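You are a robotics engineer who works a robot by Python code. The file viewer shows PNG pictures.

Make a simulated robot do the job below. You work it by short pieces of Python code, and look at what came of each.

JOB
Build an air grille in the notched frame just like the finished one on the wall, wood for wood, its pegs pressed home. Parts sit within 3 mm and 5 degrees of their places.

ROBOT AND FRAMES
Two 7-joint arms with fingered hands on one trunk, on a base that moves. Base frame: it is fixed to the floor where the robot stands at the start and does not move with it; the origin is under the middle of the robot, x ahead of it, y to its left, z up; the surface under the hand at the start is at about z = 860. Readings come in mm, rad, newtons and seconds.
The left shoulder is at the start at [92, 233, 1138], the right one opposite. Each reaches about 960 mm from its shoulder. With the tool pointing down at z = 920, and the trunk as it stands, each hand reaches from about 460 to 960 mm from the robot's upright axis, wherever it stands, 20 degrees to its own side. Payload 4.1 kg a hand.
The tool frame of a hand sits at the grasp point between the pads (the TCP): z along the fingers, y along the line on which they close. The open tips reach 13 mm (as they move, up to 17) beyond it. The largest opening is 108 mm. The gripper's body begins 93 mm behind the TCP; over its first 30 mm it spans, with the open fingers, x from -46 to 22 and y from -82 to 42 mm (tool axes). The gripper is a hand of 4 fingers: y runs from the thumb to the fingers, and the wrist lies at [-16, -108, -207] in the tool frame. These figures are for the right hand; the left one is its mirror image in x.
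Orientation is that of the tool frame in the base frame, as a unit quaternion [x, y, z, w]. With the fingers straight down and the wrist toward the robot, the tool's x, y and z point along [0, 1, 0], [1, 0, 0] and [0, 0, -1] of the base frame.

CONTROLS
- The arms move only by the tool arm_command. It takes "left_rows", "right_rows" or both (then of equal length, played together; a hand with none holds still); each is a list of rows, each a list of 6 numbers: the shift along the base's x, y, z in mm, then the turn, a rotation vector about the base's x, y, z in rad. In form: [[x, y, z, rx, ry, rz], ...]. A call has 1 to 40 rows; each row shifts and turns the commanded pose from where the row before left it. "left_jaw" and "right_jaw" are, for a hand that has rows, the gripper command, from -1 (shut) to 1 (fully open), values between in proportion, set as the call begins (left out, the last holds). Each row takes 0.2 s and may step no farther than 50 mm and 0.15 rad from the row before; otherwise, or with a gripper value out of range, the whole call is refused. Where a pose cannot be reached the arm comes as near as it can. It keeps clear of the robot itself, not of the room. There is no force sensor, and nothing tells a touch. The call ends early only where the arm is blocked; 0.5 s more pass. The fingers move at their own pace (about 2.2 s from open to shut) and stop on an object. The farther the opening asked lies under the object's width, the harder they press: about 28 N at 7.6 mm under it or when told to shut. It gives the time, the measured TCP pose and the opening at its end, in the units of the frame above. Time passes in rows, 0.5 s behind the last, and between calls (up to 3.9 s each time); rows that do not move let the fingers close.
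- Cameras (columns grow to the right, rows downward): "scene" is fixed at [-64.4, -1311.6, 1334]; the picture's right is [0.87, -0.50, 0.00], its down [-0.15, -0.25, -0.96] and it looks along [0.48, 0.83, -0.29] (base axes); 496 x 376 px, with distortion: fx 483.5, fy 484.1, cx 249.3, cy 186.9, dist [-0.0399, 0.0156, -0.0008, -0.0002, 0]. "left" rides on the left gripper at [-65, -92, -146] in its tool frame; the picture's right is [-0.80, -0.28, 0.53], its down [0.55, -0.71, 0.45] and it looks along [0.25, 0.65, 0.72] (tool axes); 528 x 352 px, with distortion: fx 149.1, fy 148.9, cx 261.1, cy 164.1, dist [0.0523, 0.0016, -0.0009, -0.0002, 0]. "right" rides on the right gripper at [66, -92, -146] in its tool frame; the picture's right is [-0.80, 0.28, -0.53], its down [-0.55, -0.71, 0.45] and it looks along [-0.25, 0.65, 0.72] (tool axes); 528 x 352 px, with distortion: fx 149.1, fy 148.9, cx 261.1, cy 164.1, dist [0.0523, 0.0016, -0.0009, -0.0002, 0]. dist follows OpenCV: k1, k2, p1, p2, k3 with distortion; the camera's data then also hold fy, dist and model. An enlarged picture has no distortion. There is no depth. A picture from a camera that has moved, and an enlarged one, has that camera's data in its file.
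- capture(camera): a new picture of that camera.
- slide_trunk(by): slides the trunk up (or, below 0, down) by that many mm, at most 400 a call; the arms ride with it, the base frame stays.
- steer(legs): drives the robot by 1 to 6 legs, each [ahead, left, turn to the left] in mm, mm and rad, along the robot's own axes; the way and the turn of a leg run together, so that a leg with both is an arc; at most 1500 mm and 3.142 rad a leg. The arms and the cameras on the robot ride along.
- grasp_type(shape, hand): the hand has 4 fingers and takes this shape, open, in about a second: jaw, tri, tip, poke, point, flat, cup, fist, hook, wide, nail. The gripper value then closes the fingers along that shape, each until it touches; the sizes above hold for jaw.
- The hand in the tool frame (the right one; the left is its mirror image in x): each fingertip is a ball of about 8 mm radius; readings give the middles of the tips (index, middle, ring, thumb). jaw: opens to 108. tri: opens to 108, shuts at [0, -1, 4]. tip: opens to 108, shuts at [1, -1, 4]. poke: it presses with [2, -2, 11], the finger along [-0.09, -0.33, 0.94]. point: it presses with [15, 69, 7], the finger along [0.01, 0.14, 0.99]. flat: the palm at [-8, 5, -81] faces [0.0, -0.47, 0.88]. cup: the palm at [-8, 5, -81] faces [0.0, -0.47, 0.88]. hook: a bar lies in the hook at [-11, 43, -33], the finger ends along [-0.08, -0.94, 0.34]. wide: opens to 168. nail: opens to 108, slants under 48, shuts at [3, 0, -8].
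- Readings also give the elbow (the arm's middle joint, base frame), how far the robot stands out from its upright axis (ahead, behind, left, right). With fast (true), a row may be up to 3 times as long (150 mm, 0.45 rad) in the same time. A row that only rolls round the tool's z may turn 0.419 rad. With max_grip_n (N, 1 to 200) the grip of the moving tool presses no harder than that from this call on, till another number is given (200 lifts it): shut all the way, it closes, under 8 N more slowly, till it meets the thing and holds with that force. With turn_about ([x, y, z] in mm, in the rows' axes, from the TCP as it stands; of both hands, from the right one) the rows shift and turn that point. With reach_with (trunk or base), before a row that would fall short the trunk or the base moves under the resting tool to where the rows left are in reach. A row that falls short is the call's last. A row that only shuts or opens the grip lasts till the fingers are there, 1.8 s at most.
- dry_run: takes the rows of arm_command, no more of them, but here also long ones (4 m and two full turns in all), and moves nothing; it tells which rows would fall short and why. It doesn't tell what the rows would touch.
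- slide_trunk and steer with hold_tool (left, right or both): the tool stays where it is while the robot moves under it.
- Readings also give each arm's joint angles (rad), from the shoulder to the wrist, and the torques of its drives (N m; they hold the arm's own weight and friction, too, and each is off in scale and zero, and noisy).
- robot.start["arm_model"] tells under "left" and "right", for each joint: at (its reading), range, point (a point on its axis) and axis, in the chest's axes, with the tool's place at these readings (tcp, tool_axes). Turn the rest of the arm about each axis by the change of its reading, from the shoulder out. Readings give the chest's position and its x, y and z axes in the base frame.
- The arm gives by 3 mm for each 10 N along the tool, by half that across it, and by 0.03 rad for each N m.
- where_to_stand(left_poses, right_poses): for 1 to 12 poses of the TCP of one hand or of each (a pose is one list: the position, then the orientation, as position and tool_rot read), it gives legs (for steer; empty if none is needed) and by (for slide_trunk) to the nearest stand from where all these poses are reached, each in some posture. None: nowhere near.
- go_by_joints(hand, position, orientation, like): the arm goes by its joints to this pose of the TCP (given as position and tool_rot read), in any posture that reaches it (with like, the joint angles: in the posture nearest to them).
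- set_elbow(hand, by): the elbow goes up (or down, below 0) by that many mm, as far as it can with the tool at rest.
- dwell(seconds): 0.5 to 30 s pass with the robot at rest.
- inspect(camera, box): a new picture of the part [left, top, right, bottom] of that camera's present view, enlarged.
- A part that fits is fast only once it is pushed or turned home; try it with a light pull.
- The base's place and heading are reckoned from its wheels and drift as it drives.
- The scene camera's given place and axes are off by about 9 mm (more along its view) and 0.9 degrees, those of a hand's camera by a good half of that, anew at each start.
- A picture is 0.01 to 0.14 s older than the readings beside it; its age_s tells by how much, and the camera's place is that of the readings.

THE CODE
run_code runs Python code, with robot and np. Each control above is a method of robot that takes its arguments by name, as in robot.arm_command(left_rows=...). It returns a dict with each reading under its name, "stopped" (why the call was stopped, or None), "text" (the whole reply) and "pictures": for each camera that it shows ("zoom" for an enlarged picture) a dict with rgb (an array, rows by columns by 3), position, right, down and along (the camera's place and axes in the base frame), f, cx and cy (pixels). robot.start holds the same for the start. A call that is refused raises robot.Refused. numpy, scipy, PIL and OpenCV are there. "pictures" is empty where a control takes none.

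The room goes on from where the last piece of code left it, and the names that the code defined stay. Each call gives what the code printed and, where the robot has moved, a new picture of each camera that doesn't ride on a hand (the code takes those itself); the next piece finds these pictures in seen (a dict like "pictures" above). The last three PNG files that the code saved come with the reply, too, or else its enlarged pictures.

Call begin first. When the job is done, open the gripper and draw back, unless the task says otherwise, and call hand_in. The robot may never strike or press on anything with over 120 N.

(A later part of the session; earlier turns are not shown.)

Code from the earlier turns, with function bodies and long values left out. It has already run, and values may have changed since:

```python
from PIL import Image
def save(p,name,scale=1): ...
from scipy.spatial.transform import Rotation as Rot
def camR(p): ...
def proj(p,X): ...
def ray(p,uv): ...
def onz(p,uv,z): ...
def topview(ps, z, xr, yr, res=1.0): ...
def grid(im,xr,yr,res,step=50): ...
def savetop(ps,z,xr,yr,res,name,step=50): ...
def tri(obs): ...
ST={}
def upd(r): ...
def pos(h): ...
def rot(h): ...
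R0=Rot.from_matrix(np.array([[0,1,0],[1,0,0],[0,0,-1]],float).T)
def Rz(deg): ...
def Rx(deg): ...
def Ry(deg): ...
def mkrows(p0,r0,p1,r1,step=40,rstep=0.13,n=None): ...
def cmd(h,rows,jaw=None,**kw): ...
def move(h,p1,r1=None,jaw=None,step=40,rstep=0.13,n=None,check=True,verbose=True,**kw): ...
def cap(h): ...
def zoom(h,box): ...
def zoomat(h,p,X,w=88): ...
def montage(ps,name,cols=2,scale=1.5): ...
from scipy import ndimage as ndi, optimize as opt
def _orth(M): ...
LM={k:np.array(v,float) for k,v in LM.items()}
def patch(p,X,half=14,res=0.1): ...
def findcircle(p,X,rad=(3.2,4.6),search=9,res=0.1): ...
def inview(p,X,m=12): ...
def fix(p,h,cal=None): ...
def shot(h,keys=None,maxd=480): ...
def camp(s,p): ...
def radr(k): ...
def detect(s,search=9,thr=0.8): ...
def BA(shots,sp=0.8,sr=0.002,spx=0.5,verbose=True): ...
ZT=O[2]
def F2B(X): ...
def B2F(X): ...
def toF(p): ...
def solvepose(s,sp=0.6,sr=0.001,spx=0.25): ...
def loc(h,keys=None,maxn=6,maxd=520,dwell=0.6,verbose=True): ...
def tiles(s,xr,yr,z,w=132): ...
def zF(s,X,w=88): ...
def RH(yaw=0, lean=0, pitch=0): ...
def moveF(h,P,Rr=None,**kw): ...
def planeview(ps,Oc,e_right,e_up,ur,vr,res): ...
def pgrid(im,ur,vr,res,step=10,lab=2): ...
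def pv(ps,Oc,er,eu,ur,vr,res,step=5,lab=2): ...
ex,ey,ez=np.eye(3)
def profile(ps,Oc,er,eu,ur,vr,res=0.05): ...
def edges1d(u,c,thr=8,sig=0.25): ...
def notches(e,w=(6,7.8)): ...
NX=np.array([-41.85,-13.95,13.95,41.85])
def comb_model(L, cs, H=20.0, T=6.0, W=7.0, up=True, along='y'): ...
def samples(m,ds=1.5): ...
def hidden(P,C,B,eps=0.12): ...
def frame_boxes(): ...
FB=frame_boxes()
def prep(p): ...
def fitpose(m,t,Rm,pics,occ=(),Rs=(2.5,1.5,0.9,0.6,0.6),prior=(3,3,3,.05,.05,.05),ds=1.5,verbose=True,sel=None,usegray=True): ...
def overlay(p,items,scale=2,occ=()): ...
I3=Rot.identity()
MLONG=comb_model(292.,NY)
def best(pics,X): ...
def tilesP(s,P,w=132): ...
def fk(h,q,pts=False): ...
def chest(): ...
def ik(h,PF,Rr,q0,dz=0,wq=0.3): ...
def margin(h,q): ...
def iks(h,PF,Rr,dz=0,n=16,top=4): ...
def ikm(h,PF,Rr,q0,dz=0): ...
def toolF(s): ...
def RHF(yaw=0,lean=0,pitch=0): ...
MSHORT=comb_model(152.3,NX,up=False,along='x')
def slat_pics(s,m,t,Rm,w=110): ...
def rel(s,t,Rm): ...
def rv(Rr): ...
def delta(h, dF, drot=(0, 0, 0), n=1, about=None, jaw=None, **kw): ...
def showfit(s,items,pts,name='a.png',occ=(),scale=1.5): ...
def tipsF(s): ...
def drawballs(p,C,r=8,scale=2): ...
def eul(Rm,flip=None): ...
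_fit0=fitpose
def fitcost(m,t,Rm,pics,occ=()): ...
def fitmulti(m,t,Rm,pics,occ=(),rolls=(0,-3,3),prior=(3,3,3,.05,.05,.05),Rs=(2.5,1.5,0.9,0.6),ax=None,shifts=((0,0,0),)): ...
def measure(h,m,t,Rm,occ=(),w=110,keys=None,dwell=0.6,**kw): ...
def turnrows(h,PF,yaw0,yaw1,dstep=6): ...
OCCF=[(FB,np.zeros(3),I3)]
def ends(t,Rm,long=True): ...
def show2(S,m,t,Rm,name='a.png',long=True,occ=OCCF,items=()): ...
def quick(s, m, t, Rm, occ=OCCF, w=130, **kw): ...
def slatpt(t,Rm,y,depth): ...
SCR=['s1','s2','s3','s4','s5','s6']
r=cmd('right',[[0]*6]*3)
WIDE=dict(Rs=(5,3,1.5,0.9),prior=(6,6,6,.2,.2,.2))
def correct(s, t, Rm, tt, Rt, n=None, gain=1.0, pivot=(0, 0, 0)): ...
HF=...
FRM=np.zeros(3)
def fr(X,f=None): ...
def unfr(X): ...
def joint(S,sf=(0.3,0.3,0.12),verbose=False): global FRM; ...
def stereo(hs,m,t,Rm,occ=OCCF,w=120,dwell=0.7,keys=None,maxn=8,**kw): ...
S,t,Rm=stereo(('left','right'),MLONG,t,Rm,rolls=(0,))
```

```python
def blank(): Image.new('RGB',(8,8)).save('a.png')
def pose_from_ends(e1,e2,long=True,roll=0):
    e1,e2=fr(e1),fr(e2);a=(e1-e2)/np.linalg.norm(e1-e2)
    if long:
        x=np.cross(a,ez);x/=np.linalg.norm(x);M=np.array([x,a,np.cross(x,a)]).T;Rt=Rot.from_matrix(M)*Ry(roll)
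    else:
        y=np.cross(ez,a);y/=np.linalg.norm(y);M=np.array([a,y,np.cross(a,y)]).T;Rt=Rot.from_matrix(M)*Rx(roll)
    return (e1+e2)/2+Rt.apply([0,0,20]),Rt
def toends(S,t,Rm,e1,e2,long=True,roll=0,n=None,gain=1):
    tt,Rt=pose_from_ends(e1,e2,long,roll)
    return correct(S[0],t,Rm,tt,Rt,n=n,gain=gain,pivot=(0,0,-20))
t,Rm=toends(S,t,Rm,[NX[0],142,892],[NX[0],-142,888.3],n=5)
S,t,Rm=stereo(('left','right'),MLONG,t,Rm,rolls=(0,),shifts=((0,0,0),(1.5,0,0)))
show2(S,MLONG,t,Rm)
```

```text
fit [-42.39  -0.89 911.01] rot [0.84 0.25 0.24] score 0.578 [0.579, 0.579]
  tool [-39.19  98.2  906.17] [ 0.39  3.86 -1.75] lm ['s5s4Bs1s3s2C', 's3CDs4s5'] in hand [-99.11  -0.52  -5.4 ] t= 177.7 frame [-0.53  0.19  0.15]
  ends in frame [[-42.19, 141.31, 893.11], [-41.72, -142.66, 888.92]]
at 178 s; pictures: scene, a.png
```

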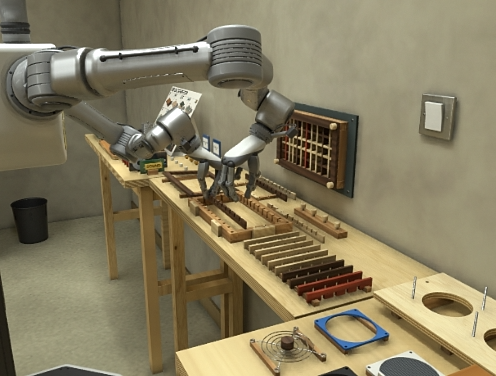

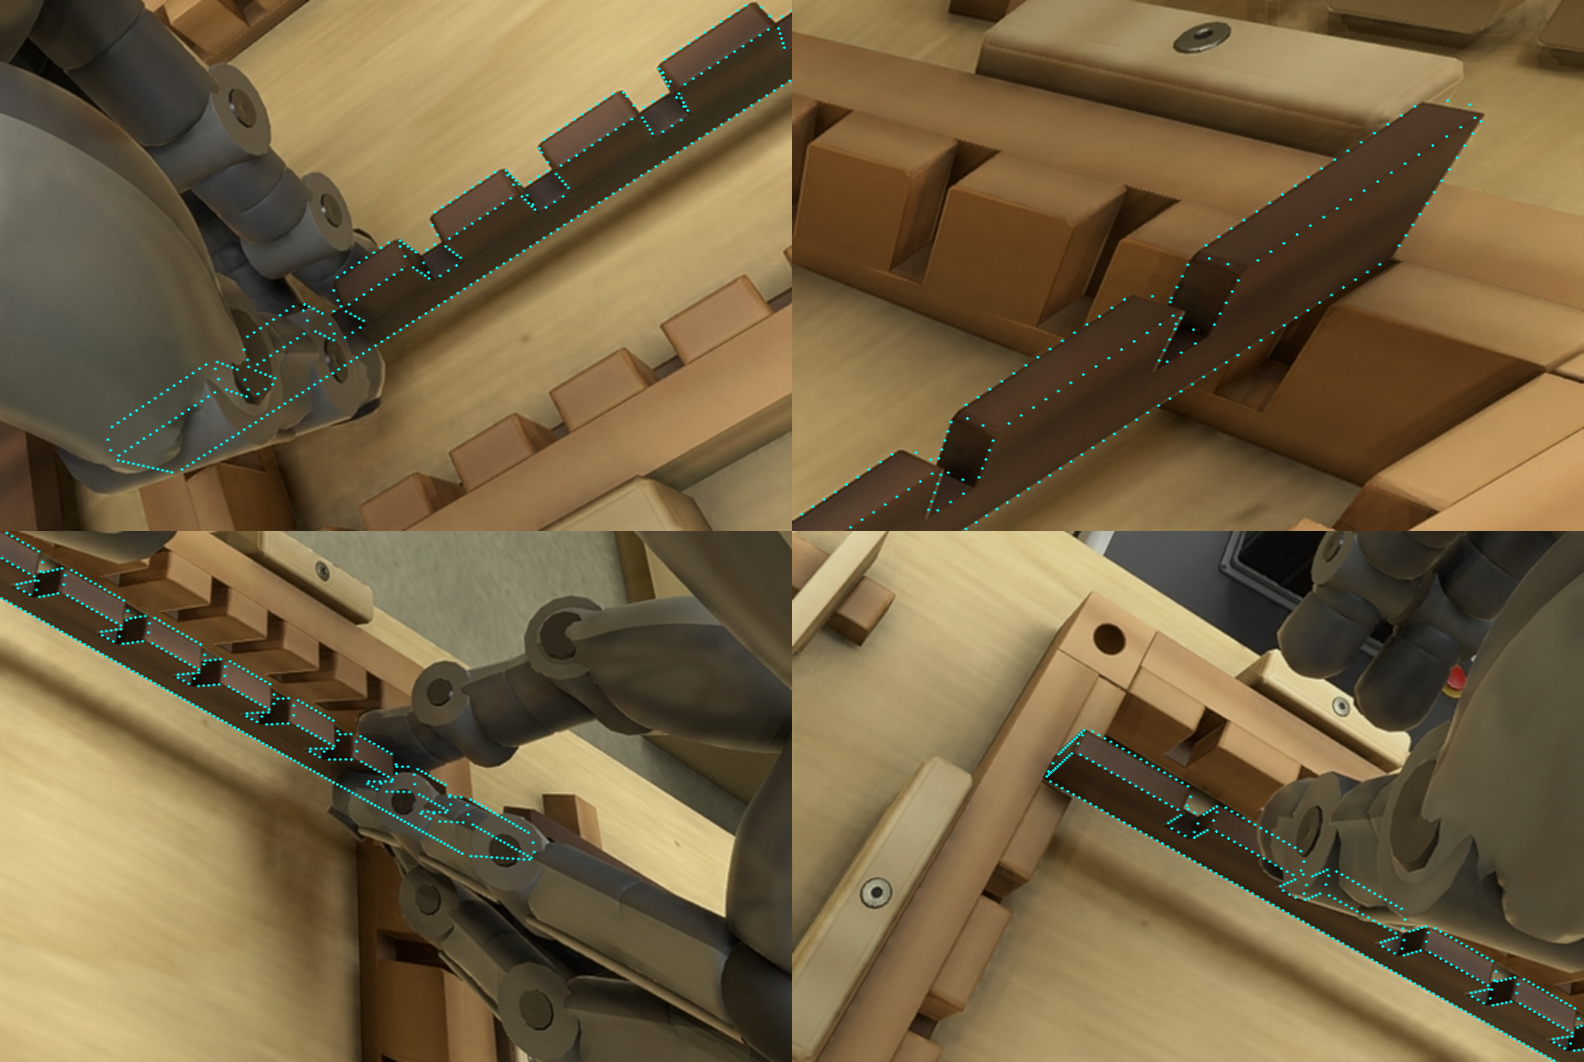

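```python
t,Rm=toends(S,t,Rm,[NX[0],142.1,891.5],[NX[0],-141.9,886.5],n=3)
S,t,Rm=stereo(('left','right'),MLONG,t,Rm,rolls=(0,),shifts=((0,0,0),(0,0,1.5),(0,0,-2)))
show2(S,MLONG,t,Rm)
```

```text
fit [-41.85   0.45 908.37] rot [ 0.99 -0.11  0.06] score 0.579 [0.58, 0.58, 0.58]
  tool [-38.31  99.48 903.85] [ 0.25  3.46 -1.79] lm ['s5s4Bs1s3s2C', 's3CDs4s5'] in hand [-99.08  -0.72  -4.81] t= 179.5 frame [-0.55  0.17  0.15]
  ends in frame [[-41.03, 142.71, 890.83], [-41.5, -141.25, 885.92]]
at 179 s; pictures: scene, a.png
```

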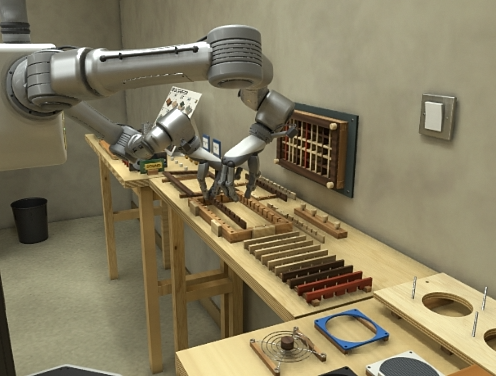

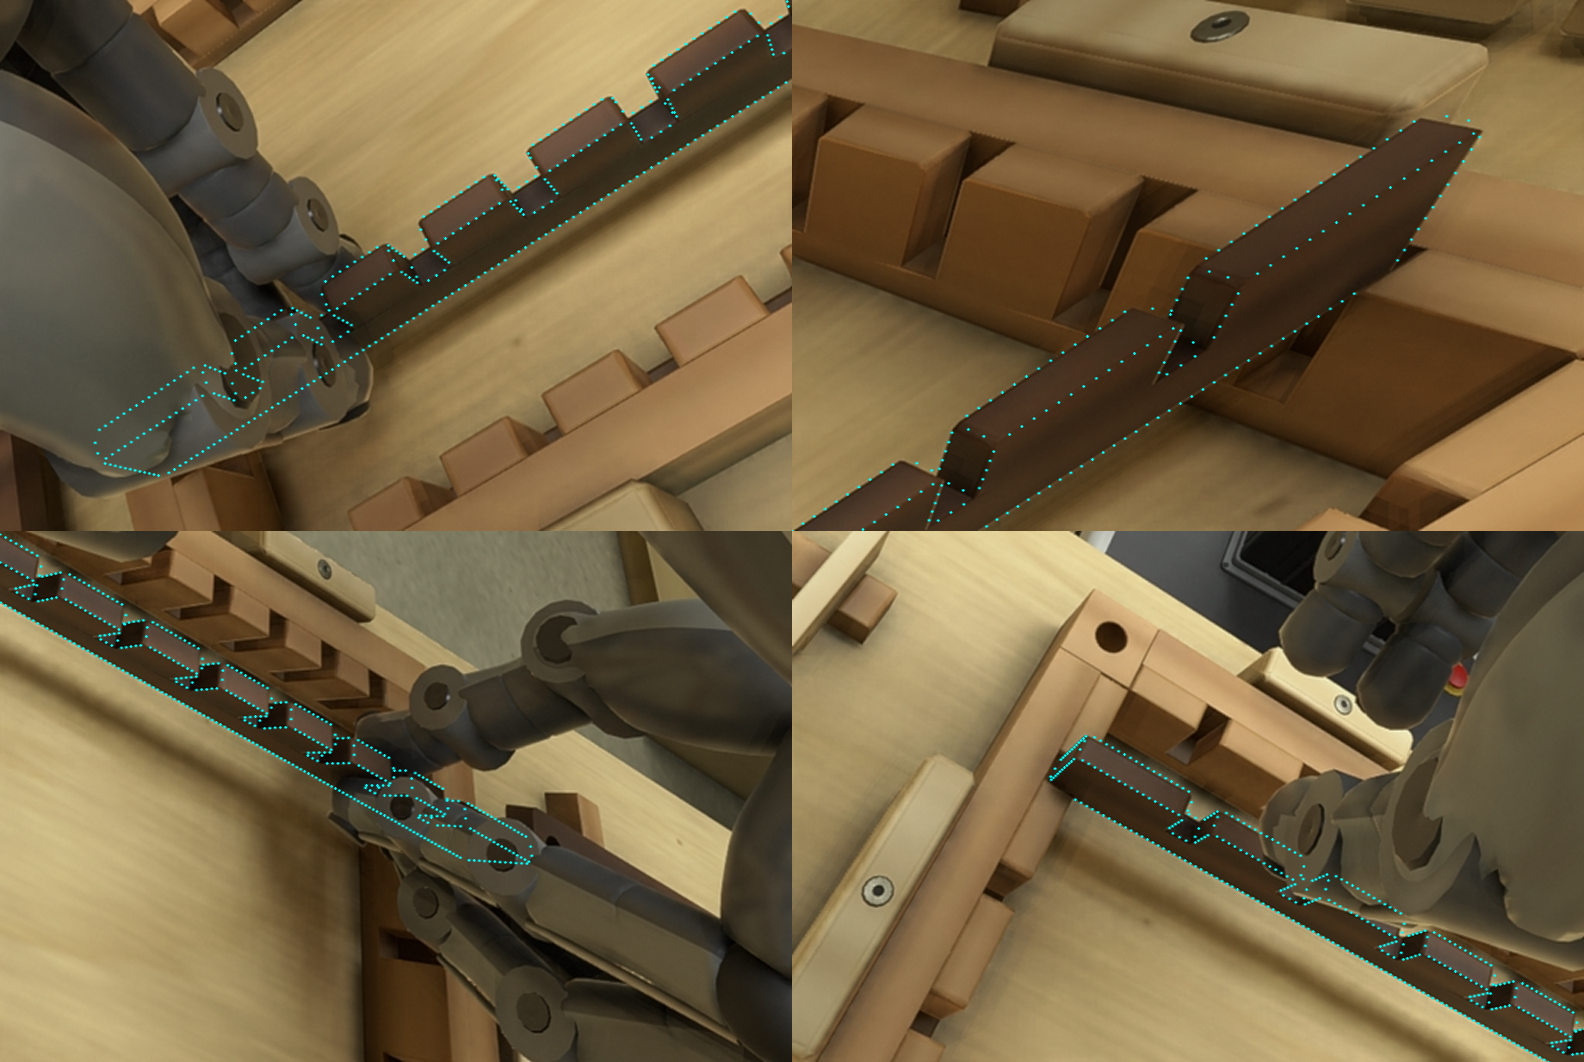

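```python
delta('left',[-0.7,-0.7,-1.2],n=2)
S,t,Rm=stereo(('left','right'),MLONG,t+[-.4,-.7,-1.2],Rm,rolls=(0,))
e=unfr(ends(t,Rm));print(e)
delta('left',[NX[0]-e[0,0],142-e[0,1],-3],n=3)
S,t,Rm=stereo(('left','right'),MLONG,t+[0,0,-2],Rm,rolls=(0,),shifts=((0,0,0),(0,0,1.5),(0,0,-2)))
show2(S,MLONG,t,Rm)
```

```text
fit [-42.41   0.48 906.8 ] rot [ 1.06 -0.05  0.28] score 0.572 [0.572]
  tool [-39.27  99.51 902.36] [ 0.25  3.47 -1.79] lm ['s5s4Bs1s3s2C', 's3CDs4s5'] in hand [-99.06  -0.33  -4.76] t= 181.1 frame [-0.53  0.19  0.15]
  ends in frame [[-42.19, 142.75, 889.44], [-41.53, -141.2, 884.17]]
[[ -42.19  142.75  889.44]
 [ -41.53 -141.2   884.17]]
  fit [-41.97  -1.31 903.99] rot [ 1.14 -0.14  0.26] score 0.552 [0.553, 0.553, 0.552]
  tool [-38.82  97.71 899.59] [ 0.26  3.48 -1.79] lm ['s5s4Bs1s3s2C', 's3CDs4s5'] in hand [-99.05  -0.34  -4.74] t= 182.9 frame [-0.38 -0.48  0.24]
  ends in frame [[-41.61, 141.71, 886.81], [-41.48, -142.23, 881.18]]
at 183 s; pictures: scene, a.png
```

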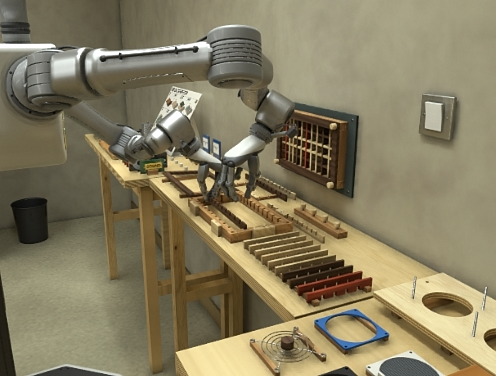

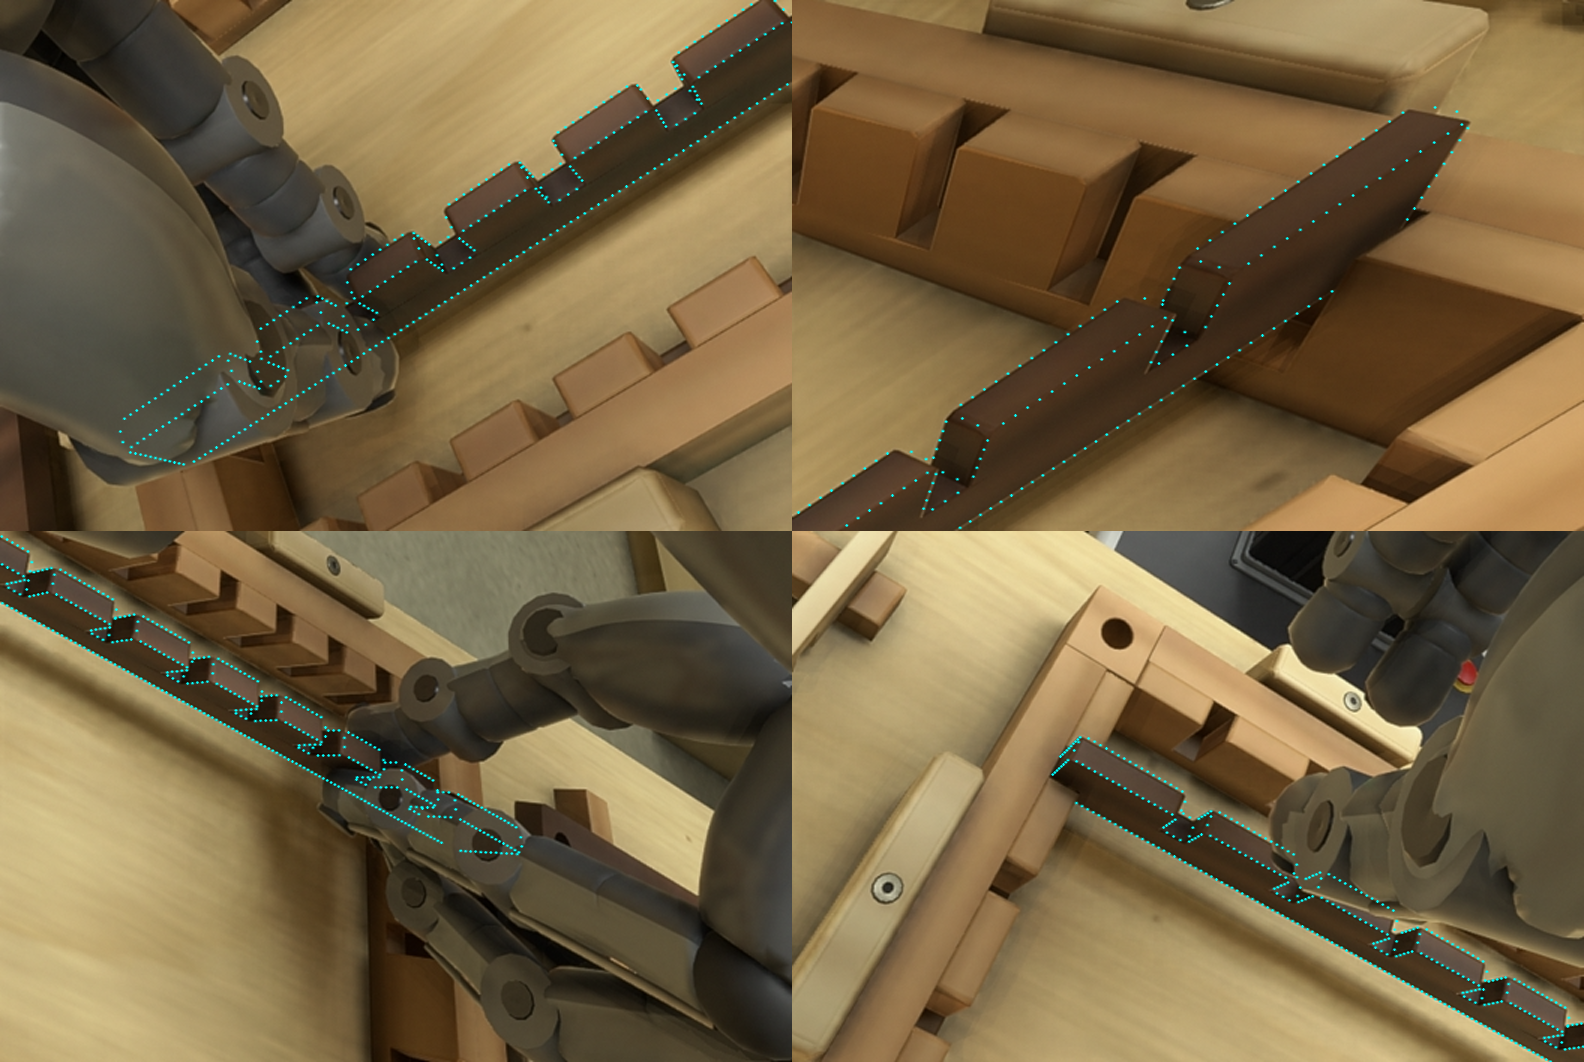

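```python
t,Rm=toends(S,t,Rm,[NX[0],142,875.5],[NX[0],-142,874],n=6)
S,t,Rm=stereo(('left','right'),MLONG,t,Rm,rolls=(0,),shifts=((0,0,0),(0,0,2)))
r=cmd('left',[[0]*6],jaw=-0.78);r=cmd('left',[[0]*6]*3);print(r['left_finger_gap'],r['left_fingertips'])
delta('left',[1,0,30],n=4)
moveF('left',[20,240,985],RH(-25))
S,t,Rm=stereo(('left','right'),MLONG,fr([NX[0],0,ZT]),I3,rolls=(0,),shifts=((0,0,0),(0,0,3)))
show2(S,MLONG,t,Rm)
```

```text
fit [-42.04  -0.76 894.18] rot [0.97 1.17 0.32] score 0.558 [0.558, 0.558]
  tool [-39.05  98.27 889.87] [-0.17  3.78 -1.82] lm ['s5s4Bs1s2C', 's3CDs4s5'] in hand [-99.09  -0.11  -3.91] t= 185.3 frame [-0.37 -0.52  0.24]
  ends in frame [[-42.24, 142.26, 876.59], [-41.92, -141.7, 871.77]]
12.8 [[-8.6, 13.8, 4.0], [10.1, 12.1, 3.9], [27.0, 15.1, 1.0], [0.0, -14.3, 3.2]]
left at [590.6  52.7 984.5] err [ 0.32 -1.24 -0.5 ] rot err deg [-0.24 -0.27 -0.64] gap 12.8
  fit [-42.74  -0.33 888.38] rot [ 0.03 -0.6   0.2 ] score 0.625 [0.626, 0.626]
  tool [ 17.99 237.56 985.37] [ -0.11  -0.28 -25.4 ] lm ['Bs6s5As1s2s3C', 's3CDs4s5s6B'] in hand [-240.87   46.67   97.42] t= 190.8 frame [-0.38 -0.51  0.23]
  ends in frame [[-42.06, 142.36, 868.46], [-42.23, -141.64, 868.3]]
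at 191 s; pictures: scene, a.png
```

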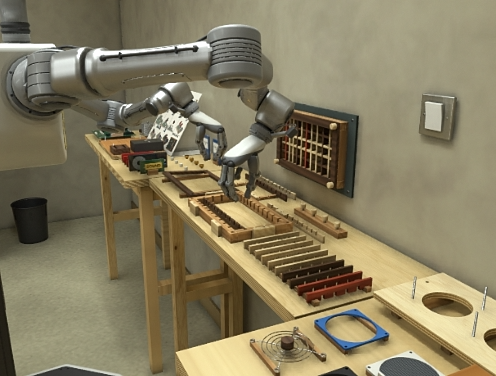

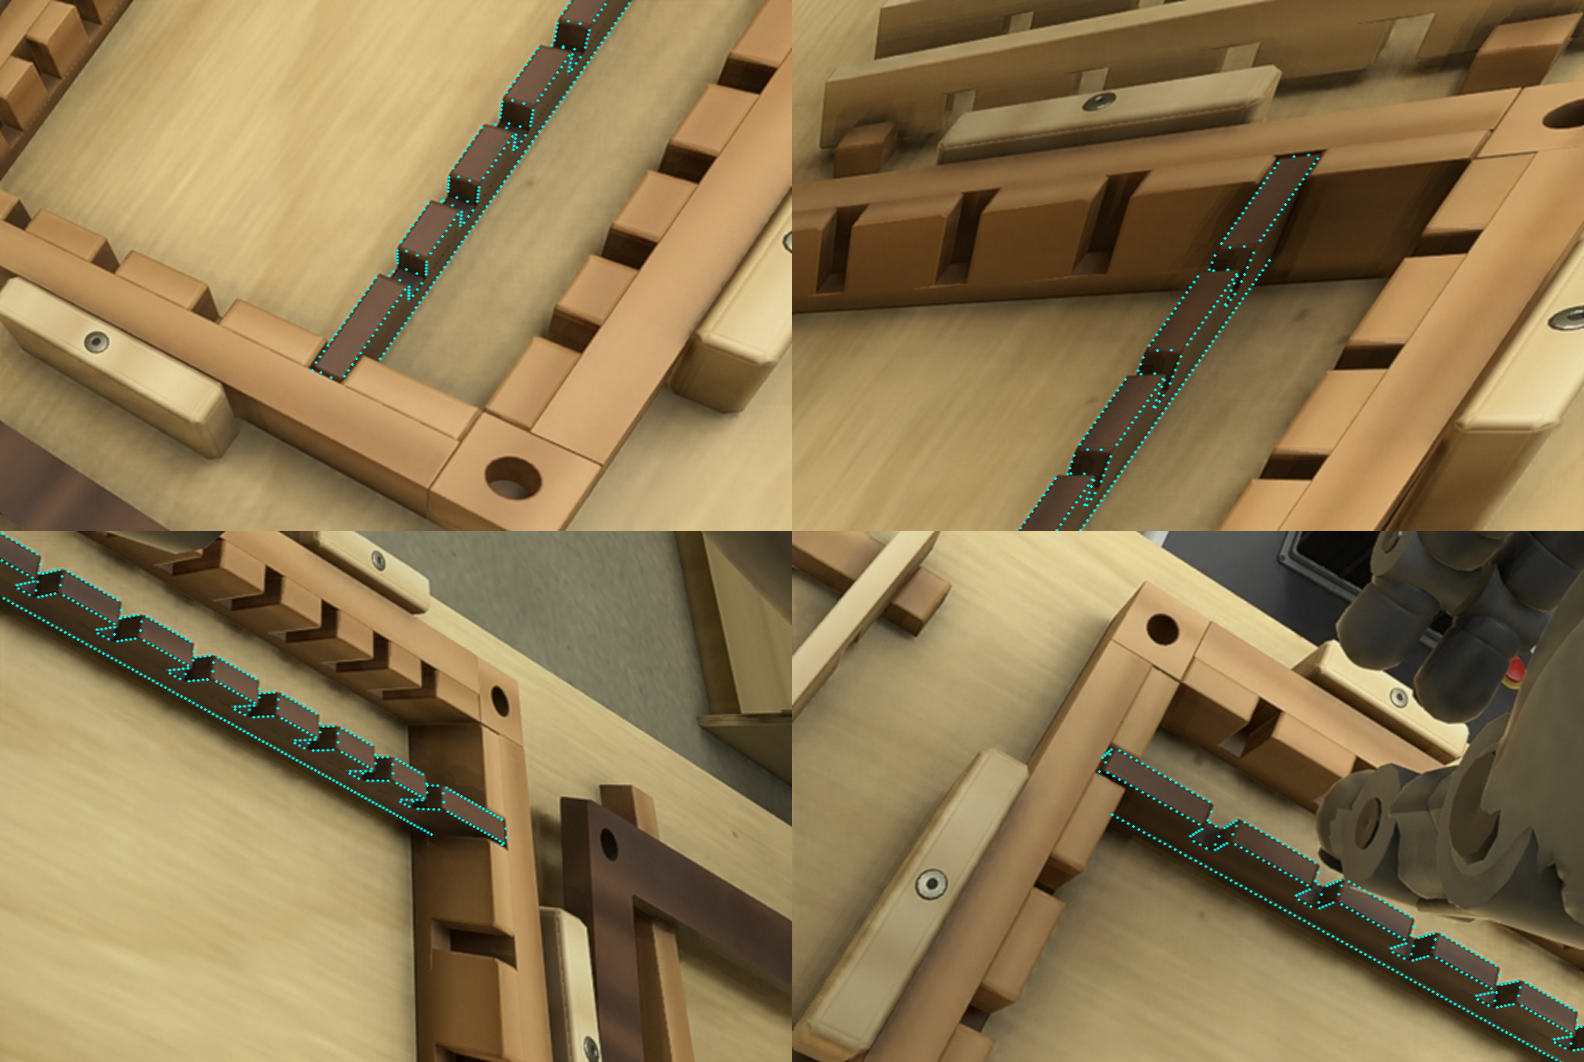

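```python
def goto(h,TF,RTF,keys=None,tol=0.5,its=2,n=None,s=None):
    for i in range(its+1):
        if s is None: s=loc(h,keys=keys,verbose=False)
        T,RT=toolF(s);e=np.array(TF,float)-T;er=rv(RTF*RT.inv())
        if i==its or (np.abs(e).max()<tol and np.abs(er).max()<0.3): break
        delta(h,e,er,n=n or int(max(1,np.ceil(np.linalg.norm(e)/8),np.ceil(np.linalg.norm(er)/5))));s=None
    print('  goto',h,T,'err',-e,-er,''.join(s['obs']),'elbow z',ST[h+'_elbow'][2]);return s
r=upd(robot.set_elbow(hand='left',by=120));print(r['left_elbow'])
moveF('left',[150,235,935],RH(0,5),step=25)
s=goto('left',[196,234.6,905],RHF(0,5),its=1)
S,t,Rm=stereo(('left',),MLONG,[196,204.6,886.4],I3,rolls=(0,),dwell=0)
print(tipsF(S[0]))
save(zF(S[0],[196,230,890],90),'a.png',1.5)
```

```text
[406.9, 451.0, 1206.5]
left at [717.3  37.9 935.1] err [-2.16 -0.59  0.1 ] rot err deg [-0.28  0.31  0.22] gap 12.8
  goto left [196.51 235.83 904.98] err [ 0.51  1.23 -0.02] [ 0.14  0.07 -0.03] A elbow z 1145.1
  fit [196.3  205.39 885.73] rot [-0.16  3.71 -0.09] score 0.509 [0.51]
  tool [196.48 235.83 904.98] [ 0.14 -4.93 -0.04] lm ['A'] in hand [-30.48  -1.81  19.09] t= 196.8 frame [-0.4  -0.52  0.24]
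  ends in frame [[197.07, 347.04, 865.38], [195.46, 63.05, 866.17]]
[[210.57 227.23 902.16]
 [208.88 245.93 902.16]
 [211.63 262.82 905.34]
 [182.51 235.85 900.56]]
at 197 s; pictures: scene, a.png
```

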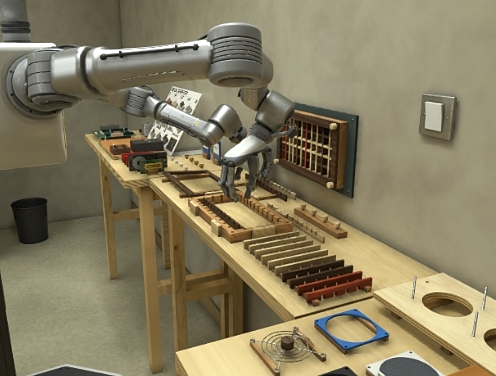

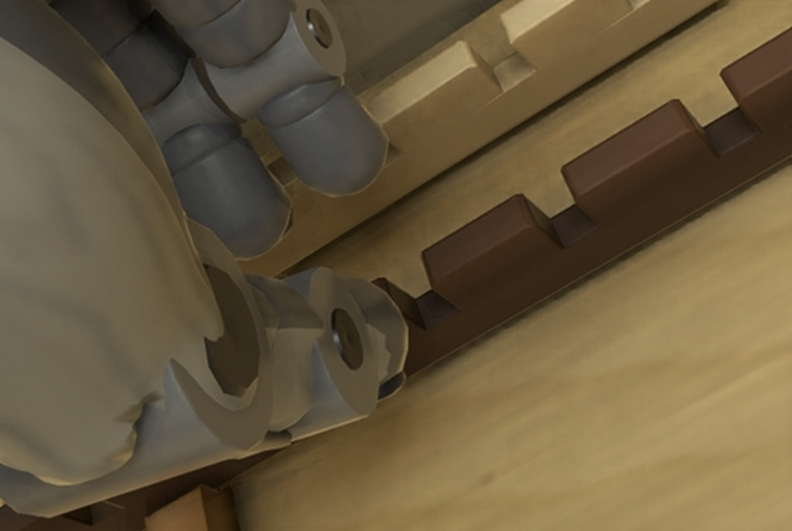

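```python
def close(h,f=5):
    r=cmd(h,[[0]*6],jaw=-1,max_grip_n=f);r=cmd(h,[[0]*6]*2);print('  closed',r[h+'_finger_gap'],r[h+'_fingertips'])
def opn(h,j=-0.78):
    r=cmd(h,[[0]*6],jaw=j);r=cmd(h,[[0]*6]*2);print('  opened',r[h+'_finger_gap'],r[h+'_fingertips'])
delta('left',[-0.6,-0.5,-15],n=3)
s=goto('left',[195.8,235,880.6],RHF(0,5),its=1,n=3)
close('left')
delta('left',[0,0,22],n=5)
S,t,Rm=stereo(('left',),MLONG,[196,204.6,908],I3,rolls=(0,-4),shifts=((0,0,0),(0,0,-3)),**WIDE)
print(Rm.inv().apply(tipsF(S[0])-t))
show2(S,MLONG,t,Rm)
```

```text
goto left [196.42 235.41 884.66] err [0.62 0.41 4.06] [ 0.1  -0.69 -0.03] A elbow z 1129.3
  closed 1.6 [[-8.0, 6.8, 4.7], [9.3, 7.3, 3.6], [28.6, 6.6, 1.1], [0.2, -11.3, 3.7]]
  fit [199.37 206.36 900.81] rot [-0.25 -5.37  0.61] score 0.252 [0.252, 0.249, 0.248, 0.246]
  tool [194.86 235.86 902.45] [ 0.03 -5.3   0.  ] lm ['A'] in hand [-29.5    4.35   2.04] t= 204.1 frame [-0.4  -0.52  0.24]
  ends in frame [[201.61, 347.96, 880.21], [203.4, 63.97, 881.58]]
[[  4.28  20.86  -2.17]
 [  3.37  38.16  -0.5 ]
 [  0.86  55.88   1.98]
 [-14.73  29.06  -1.41]]
at 204 s; pictures: scene, a.png
```

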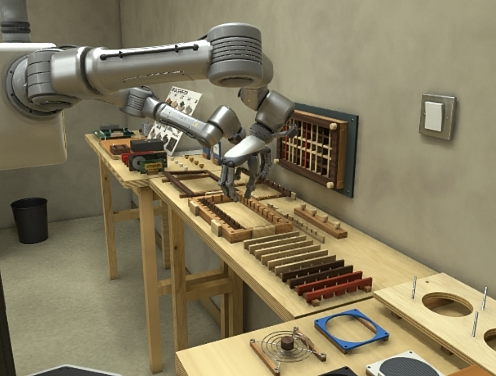

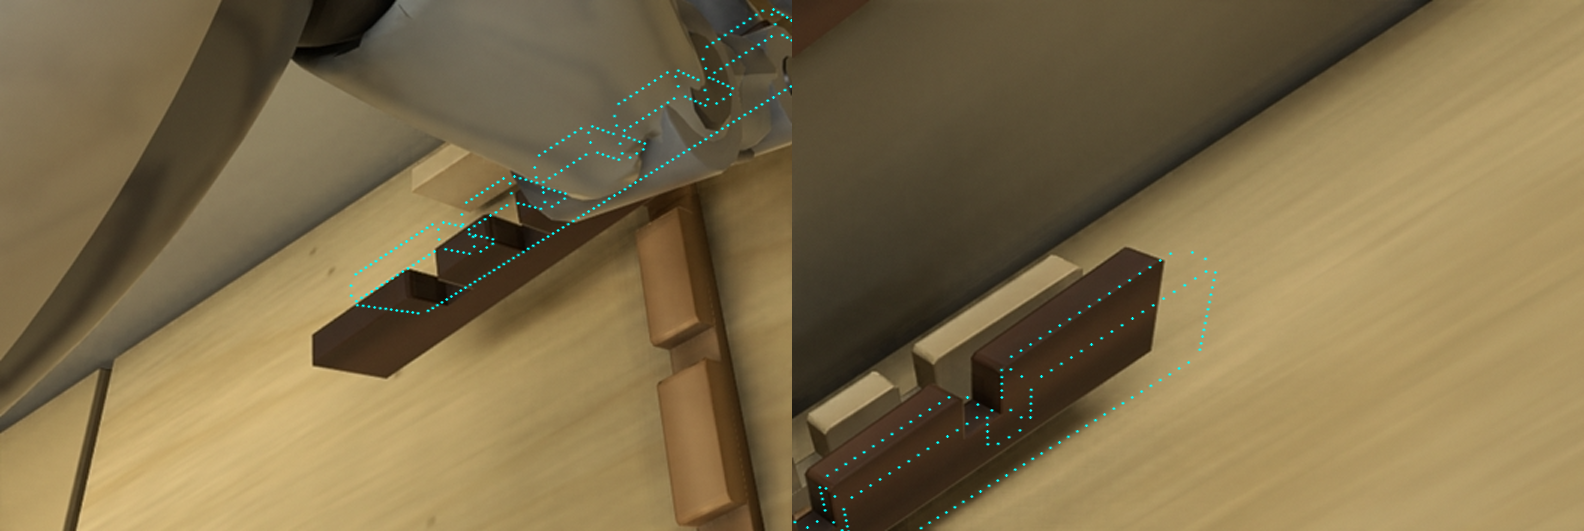

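```python
def widefit(m,t,Rm,pics,pivot,occ=OCCF,yaws=(-6,-3,0,3,6),pitches=(-6,-3,0,3,6),rolls=(0,),long=True):
    out=[];pv_=np.array(pivot,float);c=np.array(t,float)+Rm.apply(pv_)
    for y in yaws:
        for p_ in pitches:
            for r_ in rolls:
                Rn=Rm*(Rz(y)*Rx(p_)*Ry(r_) if long else Rz(y)*Ry(p_)*Rx(r_))
                a,b=_fit0(m,c-Rn.apply(pv_),Rn,pics,occ=occ,Rs=(4,2.5,1.3),verbose=False,ds=5,prior=(5,5,5,.15,.15,.15))
                out.append((fitcost(m,a,b,pics,occ),a,b))
    out.sort(key=lambda o:-o[0]);print('  wide',[round(o[0],3) for o in out[:5]])
    return fitmulti(m,out[0][1],out[0][2],pics,occ=occ,rolls=(0,))
t,Rm=widefit(MLONG,[195,204.6,904],I3,S[0]['T'],[0,30,-6])
print(ends(t,Rm),Rm.inv().apply(tipsF(S[0])-t))
it=[(MLONG,t,Rm)];e=ends(t,Rm)
montage([overlay(best(S[0]['T'],X),it,1.5) for X in(e[0],e[1],t)]+[overlay(zF(S[0],toolF(S[0])[0],70),[],1.5)],'a.png',2,1)
```

```text
wide [0.478, 0.412, 0.369, 0.331, 0.313]
  fit [196.14 205.65 904.36] rot [ 2.48 -3.73  5.31] score 0.485 [0.485]
[[184.08 347.83 890.12]
 [210.72  65.31 878.72]] [[ 9.03 20.58 -6.86]
 [ 9.47 37.97 -6.09]
 [ 8.33 55.93 -4.58]
 [-9.27 30.28 -7.09]]
at 204 s; pictures: a.png
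```

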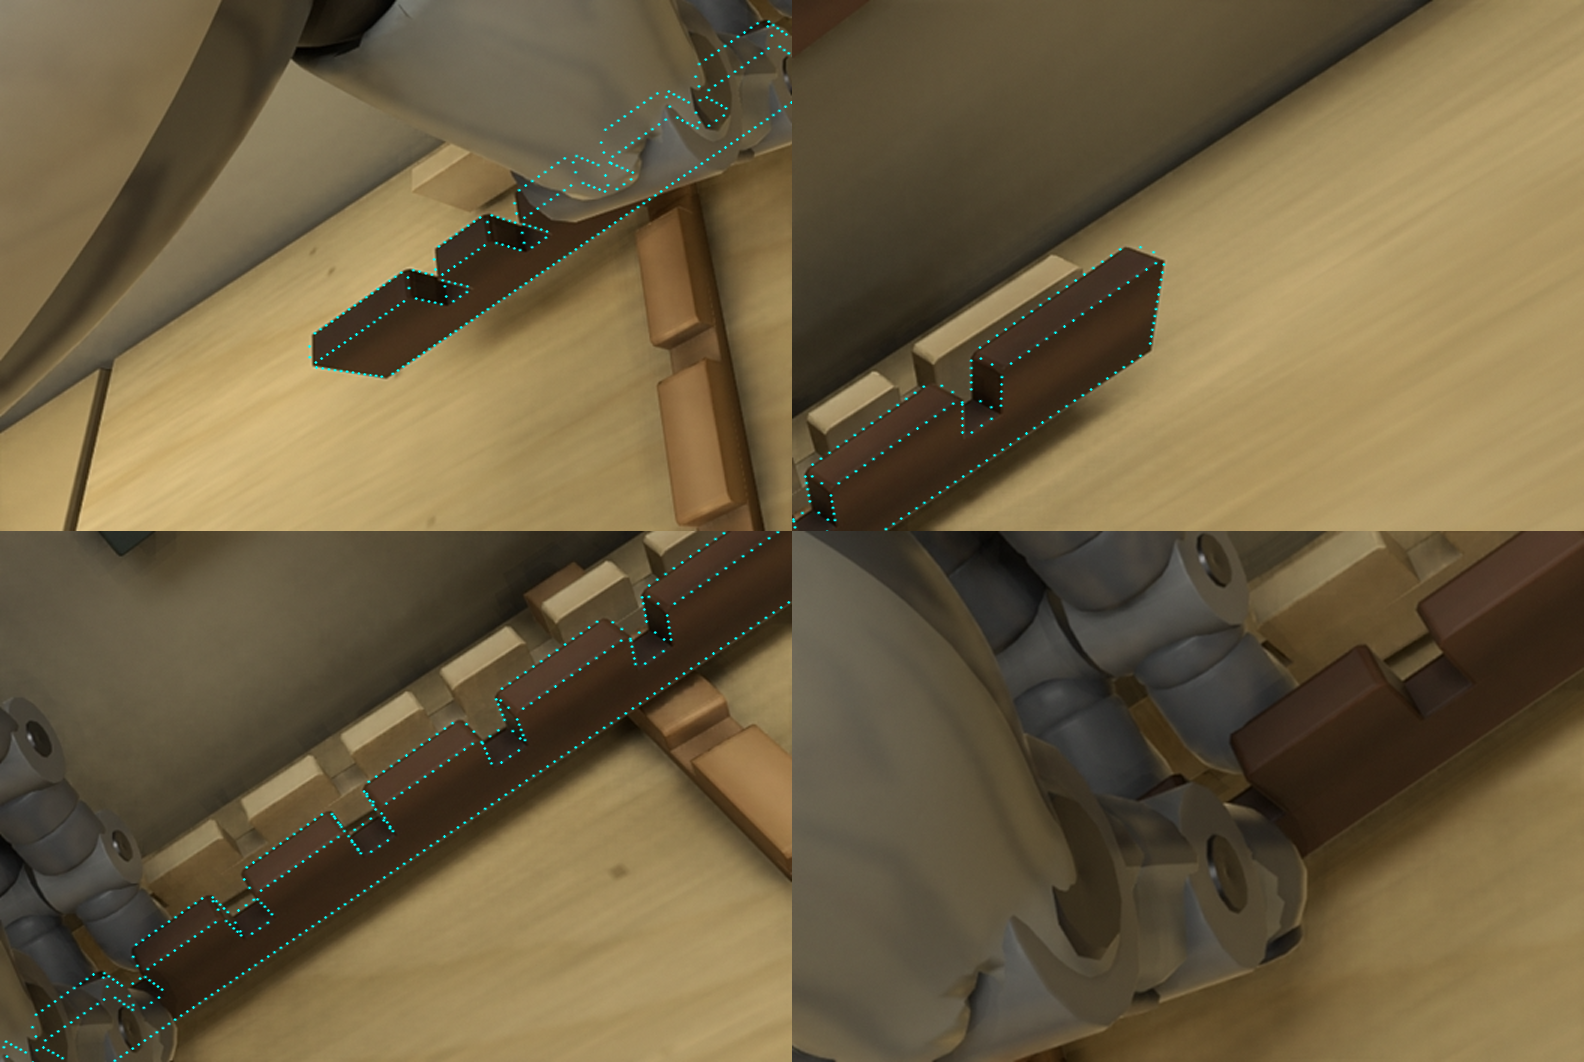

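```python
PLACED=[(MLONG,np.array([NX[0]-0.3,0.35,ZT]),I3)]
def occ_all():
    return OCCF+[(m['B'],fr(t_),Rz(FRM[2])*R_) for m,t_,R_ in PLACED]
t,Rm=correct(S[0],t,Rm,[185,205,930],Rz(2),pivot=(0,30,-6))
t,Rm=correct(S[0],t,Rm,t,Rm,n=1) if False else (t,Rm)
delta('left',[-100,-20,5],n=5)
delta('left',[-43,-185,0],n=8)
t=t+[-143,-205,5]
def predict(h,GR):
    s=loc(h,verbose=False,maxn=4);T,RT=toolF(s);return T+RT.apply(GR[0]),RT*GR[1]
S,t,Rm=stereo(('left','right'),MLONG,t,Rm,rolls=(0,),**WIDE)
sc=fitcost(MLONG,t,Rm,S[0]['T']+S[1]['T'],OCCF)
if sc<0.45: t,Rm=widefit(MLONG,t,Rm,S[0]['T']+S[1]['T'],[0,30,-6])
show2(S,MLONG,t,Rm)
```

```text
fit [ 40.95  -1.02 939.23] rot [-0.96 -3.56  2.06] score 0.322 [0.316]
  tool [ 43.95  29.4  932.12] [-2.87 -1.29 -2.87] lm ['s4s2s6', 's3CDs4s5B'] in hand [-30.84  -1.32  -5.62] t= 209.7 frame [-0.41 -0.52  0.26]
  ends in frame [[38.21, 140.9, 916.75], [46.99, -142.92, 921.8]]
  wide [0.678, 0.678, 0.532, 0.463, 0.451]
  fit [ 44.34  -0.92 934.04] rot [ 1.64 -1.4   3.56] score 0.678 [0.678]
at 210 s; pictures: scene, a.png
```

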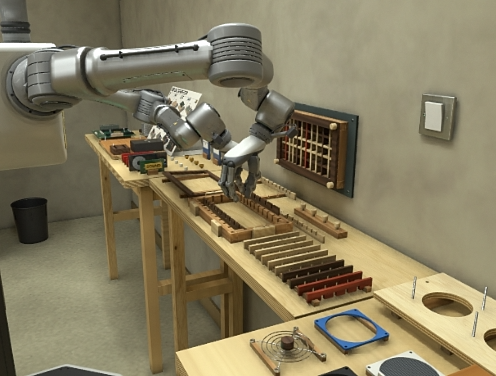

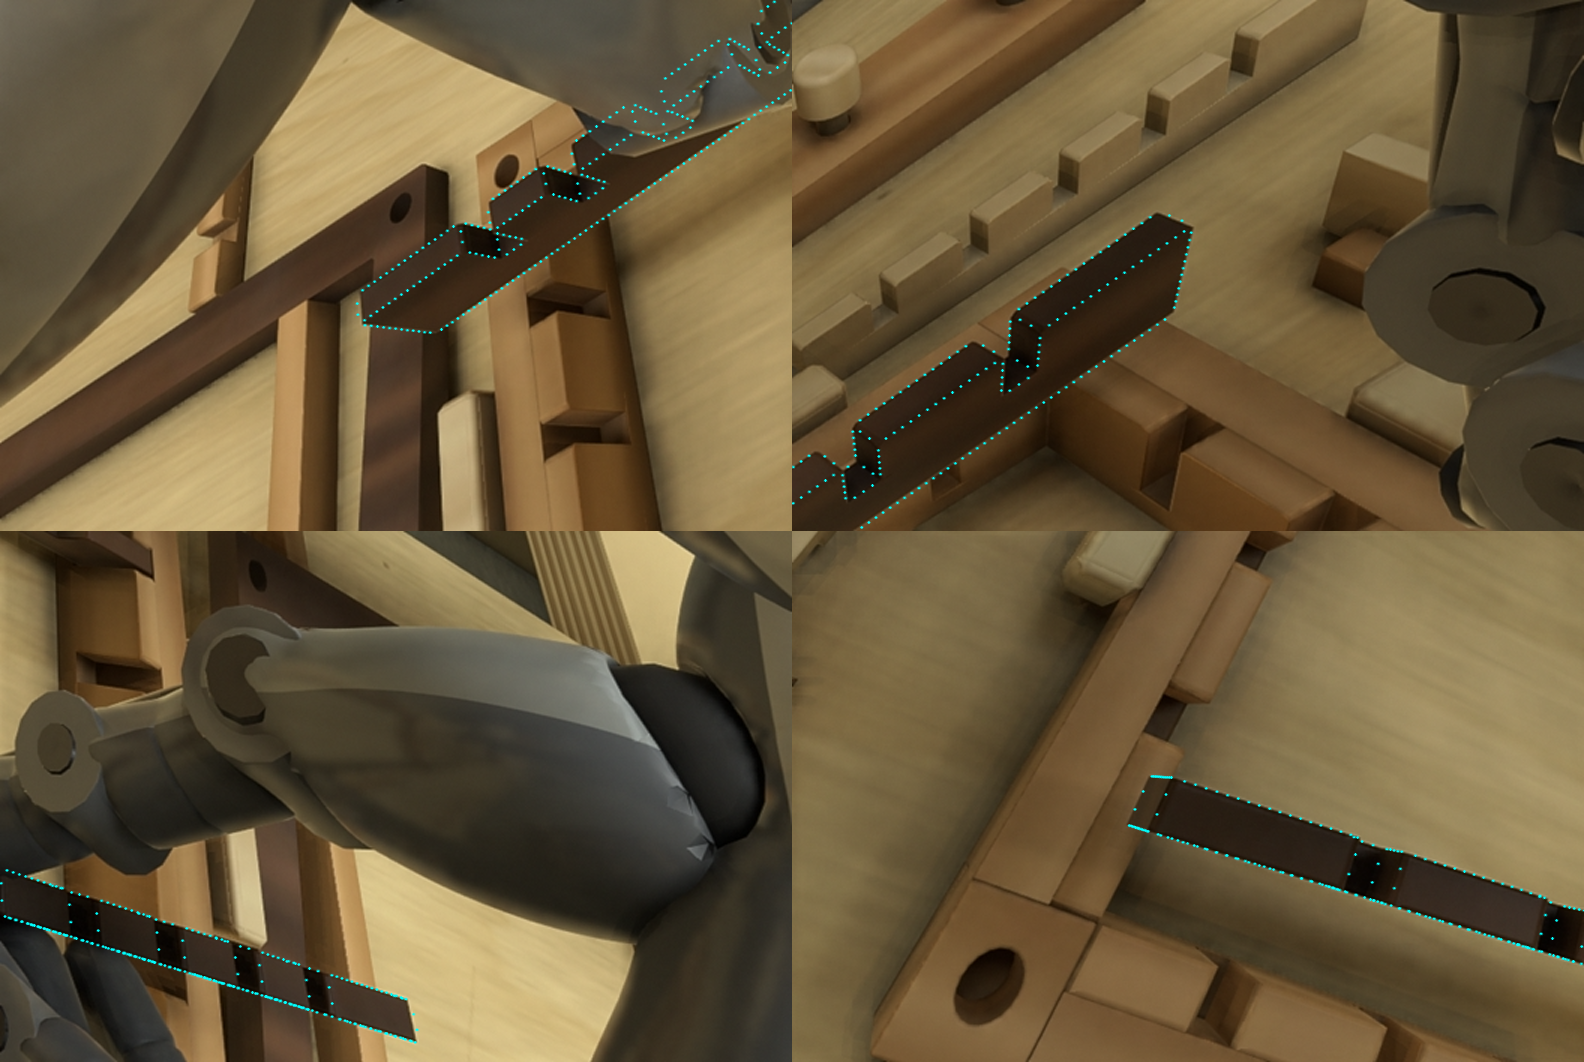

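```python
import io,contextlib
def quiet(f,*a,**k):
    with contextlib.redirect_stdout(io.StringIO()): return f(*a,**k)
def track(hs,m,t,Rm,pivot,dwell=0.5,minsc=0.48,w=120,shifts=((0,0,0),),maxn=7):
    if dwell: upd(robot.dwell(seconds=dwell))
    S=[loc(h,dwell=0,verbose=False,maxn=maxn) for h in hs];quiet(joint,S);pics=[];occ=occ_all();long=m is not MSHORT
    for s in S: pics+=slat_pics(s,m,np.array(t,float),Rm,w)
    t1,R1=quiet(fitmulti,m,t,Rm,pics,occ=occ,rolls=(0,),shifts=shifts,Rs=(3.5,2,1.2,0.7),prior=(5,5,5,.1,.1,.1));sc=fitcost(m,t1,R1,pics,occ);tag=''
    if sc<minsc:
        t2,R2=quiet(widefit,m,t,Rm,pics,pivot,occ,(-3,-1.5,0,1.5,3),(-4,-2,0,2,4),(0,),long);s2=fitcost(m,t2,R2,pics,occ);tag='(wide)'
        if s2>sc: t1,R1,sc=t2,R2,s2
    e=unfr(ends(t1,R1,long));a,b=rel(S[0],t1,R1)
    print(f" t={ST['clock']} sc={sc:.2f}{tag} ends",e[0],e[1],'rot',eul(R1),'| hand',a,eul(R1*toolF(S[0])[1].inv()*(Rz(round(rv(toolF(S[0])[1]*R0.inv())[2]/90)*90)*R0)*(Rz(round(rv(toolF(S[0])[1]*R0.inv())[2]/90)*90)*R0).inv()*I3,False) if False else '',rv(toolF(S[0])[1].inv()*R1*G0.inv()),'fr',FRM)
    return S,t1,R1,e,sc
G0=R0.inv()
PV=[0,30,-6]
t,Rm=toends(S,t,Rm,[NX[3],142.2,897],[NX[3],-141.8,894])
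for i in range(3):
    S,t,Rm,e,sc=track(('left','right'),MLONG,t,Rm,PV)
    if i<2: t,Rm=toends(S,t,Rm,[NX[3],142.2,894],[NX[3],-141.8,891])
blank()
```

```text
t=211.3 sc=0.59 ends [ 40.08 141.95 896.86] [  42.39 -142.01  893.14] rot [0.75 0.48 0.71] | hand [-30.26   2.28  -0.51]  [ 0.29  4.59 -7.12] fr [-0.4  -0.51  0.24]
 t=212.5 sc=0.57 ends [ 40.6  142.46 894.36] [  42.94 -141.51  890.56] rot [ 0.77 -0.76  0.73] | hand [-30.24   2.2   -0.22]  [-0.51  4.82 -7.11] fr [-0.4  -0.53  0.26]
 t=213.7 sc=0.57 ends [ 42.97 141.91 893.95] [  41.39 -142.08  891.31] rot [ 0.53  1.24 -0.07] | hand [-30.41   2.29  -0.43]  [ 0.62  4.71 -7.22] fr [-0.45 -0.55  0.25]
at 214 s; pictures: scene, a.png
```

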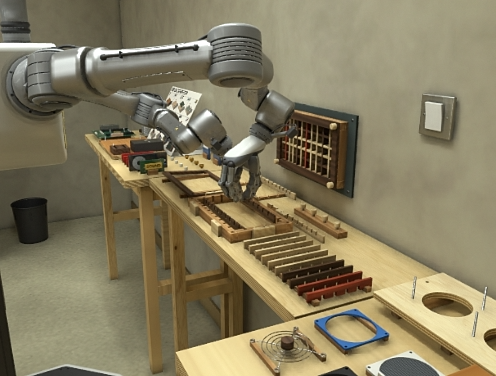

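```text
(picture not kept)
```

```python
def insert(hs,m,S,t,Rm,slot,pivot,first=1,c0=0.2,its=10,gain=0.7,over=0.0,zdone=885.8):
    long=m is not MSHORT;L=142 if long else 72;a,b=(0,1) if long else (1,0)  # a: across, b: along
    for it_ in range(its):
        e=unfr(ends(t,Rm,long));g=e.copy();ea=slot-e[:,a];eb=c0-e[:,b].mean()
        inn=e[:,2]<ZT-0.9;sec=1-first
        if e[:,2].max()<zdone: print('  both ends in');return S,t,Rm,True
        if inn[sec] and not inn[first]: first,sec=sec,first
        g[:,b]+=eb*gain
        for k in(0,1): g[k,a]+=ea[k]*(gain if not inn[k] else 0.4)
        if not inn[first]:
            ok=abs(ea[first])<1.0 and abs(eb)<1.0
            z=ZT-1.8 if ok else ZT+1.0
            if e[first,2]<ZT+0.8: z=e[first,2]-(0.7 if over<2.5 else 0);over+=0.7
            g[first,2]=z;g[sec,2]=max(ZT+3,min(e[sec,2],ZT+4))
        elif not inn[sec]:
            ok=abs(ea[sec])<0.9 and abs(eb)<0.9
            z=ZT-1.8 if ok else ZT+1.0
            if e[sec,2]<ZT+0.8: z=e[sec,2]-(0.7 if over<4 else 0);over+=0.7
            g[sec,2]=z;g[first,2]=min(e[first,2],ZT-3)
        else:
            g[:,2]=np.minimum(e[:,2],ZT-4.5)
        roll=eul(Rm)[1 if long else 0]*0.5
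        t,Rm=toends(S,t,Rm,g[0],g[1],long,roll=roll,n=2)
        S,t,Rm,e,sc=track(hs,m,t,Rm,pivot,shifts=((0,0,0),(0,0,1.5)))
        if sc<0.4: print('  poor fit');return S,t,Rm,False
    return S,t,Rm,False
S,t,Rm,ok=insert(('left','right'),MLONG,S,t,Rm,NX[3],PV)
show2(S,MLONG,t,Rm)
```

```text
t=215.2 sc=0.57 ends [ 41.83 142.61 891.47] [  42.36 -141.35  886.79] rot [0.94 1.17 0.38] | hand [-30.38   2.32  -0.5 ]  [ 1.2   4.32 -7.16] fr [-0.42 -0.52  0.26]
 t=216.6 sc=0.53 ends [ 40.97 142.54 888.02] [  42.36 -141.43  884.14] rot [ 0.78 -0.22  0.52] | hand [-30.46   2.36  -0.24]  [ 0.64  4.86 -7.3 ] fr [-0.39 -0.5   0.24]
 t=218.0 sc=0.53 ends [ 41.72 142.55 887.17] [  41.89 -141.41  882.84] rot [ 0.87 -0.01  0.32] | hand [-30.43   2.46  -0.01]  [ 0.59  5.35 -7.6 ] fr [-0.2  -0.03  0.29]
 t=219.4 sc=0.52 ends [ 41.57 141.74 884.76] [  41.63 -142.25  882.99] rot [ 0.36 -0.07  0.3 ] | hand [-30.47   2.35  -0.05]  [ 0.66  5.44 -7.58] fr [-0.26  0.03  0.29]
  both ends in
at 219 s; pictures: scene, a.png
```

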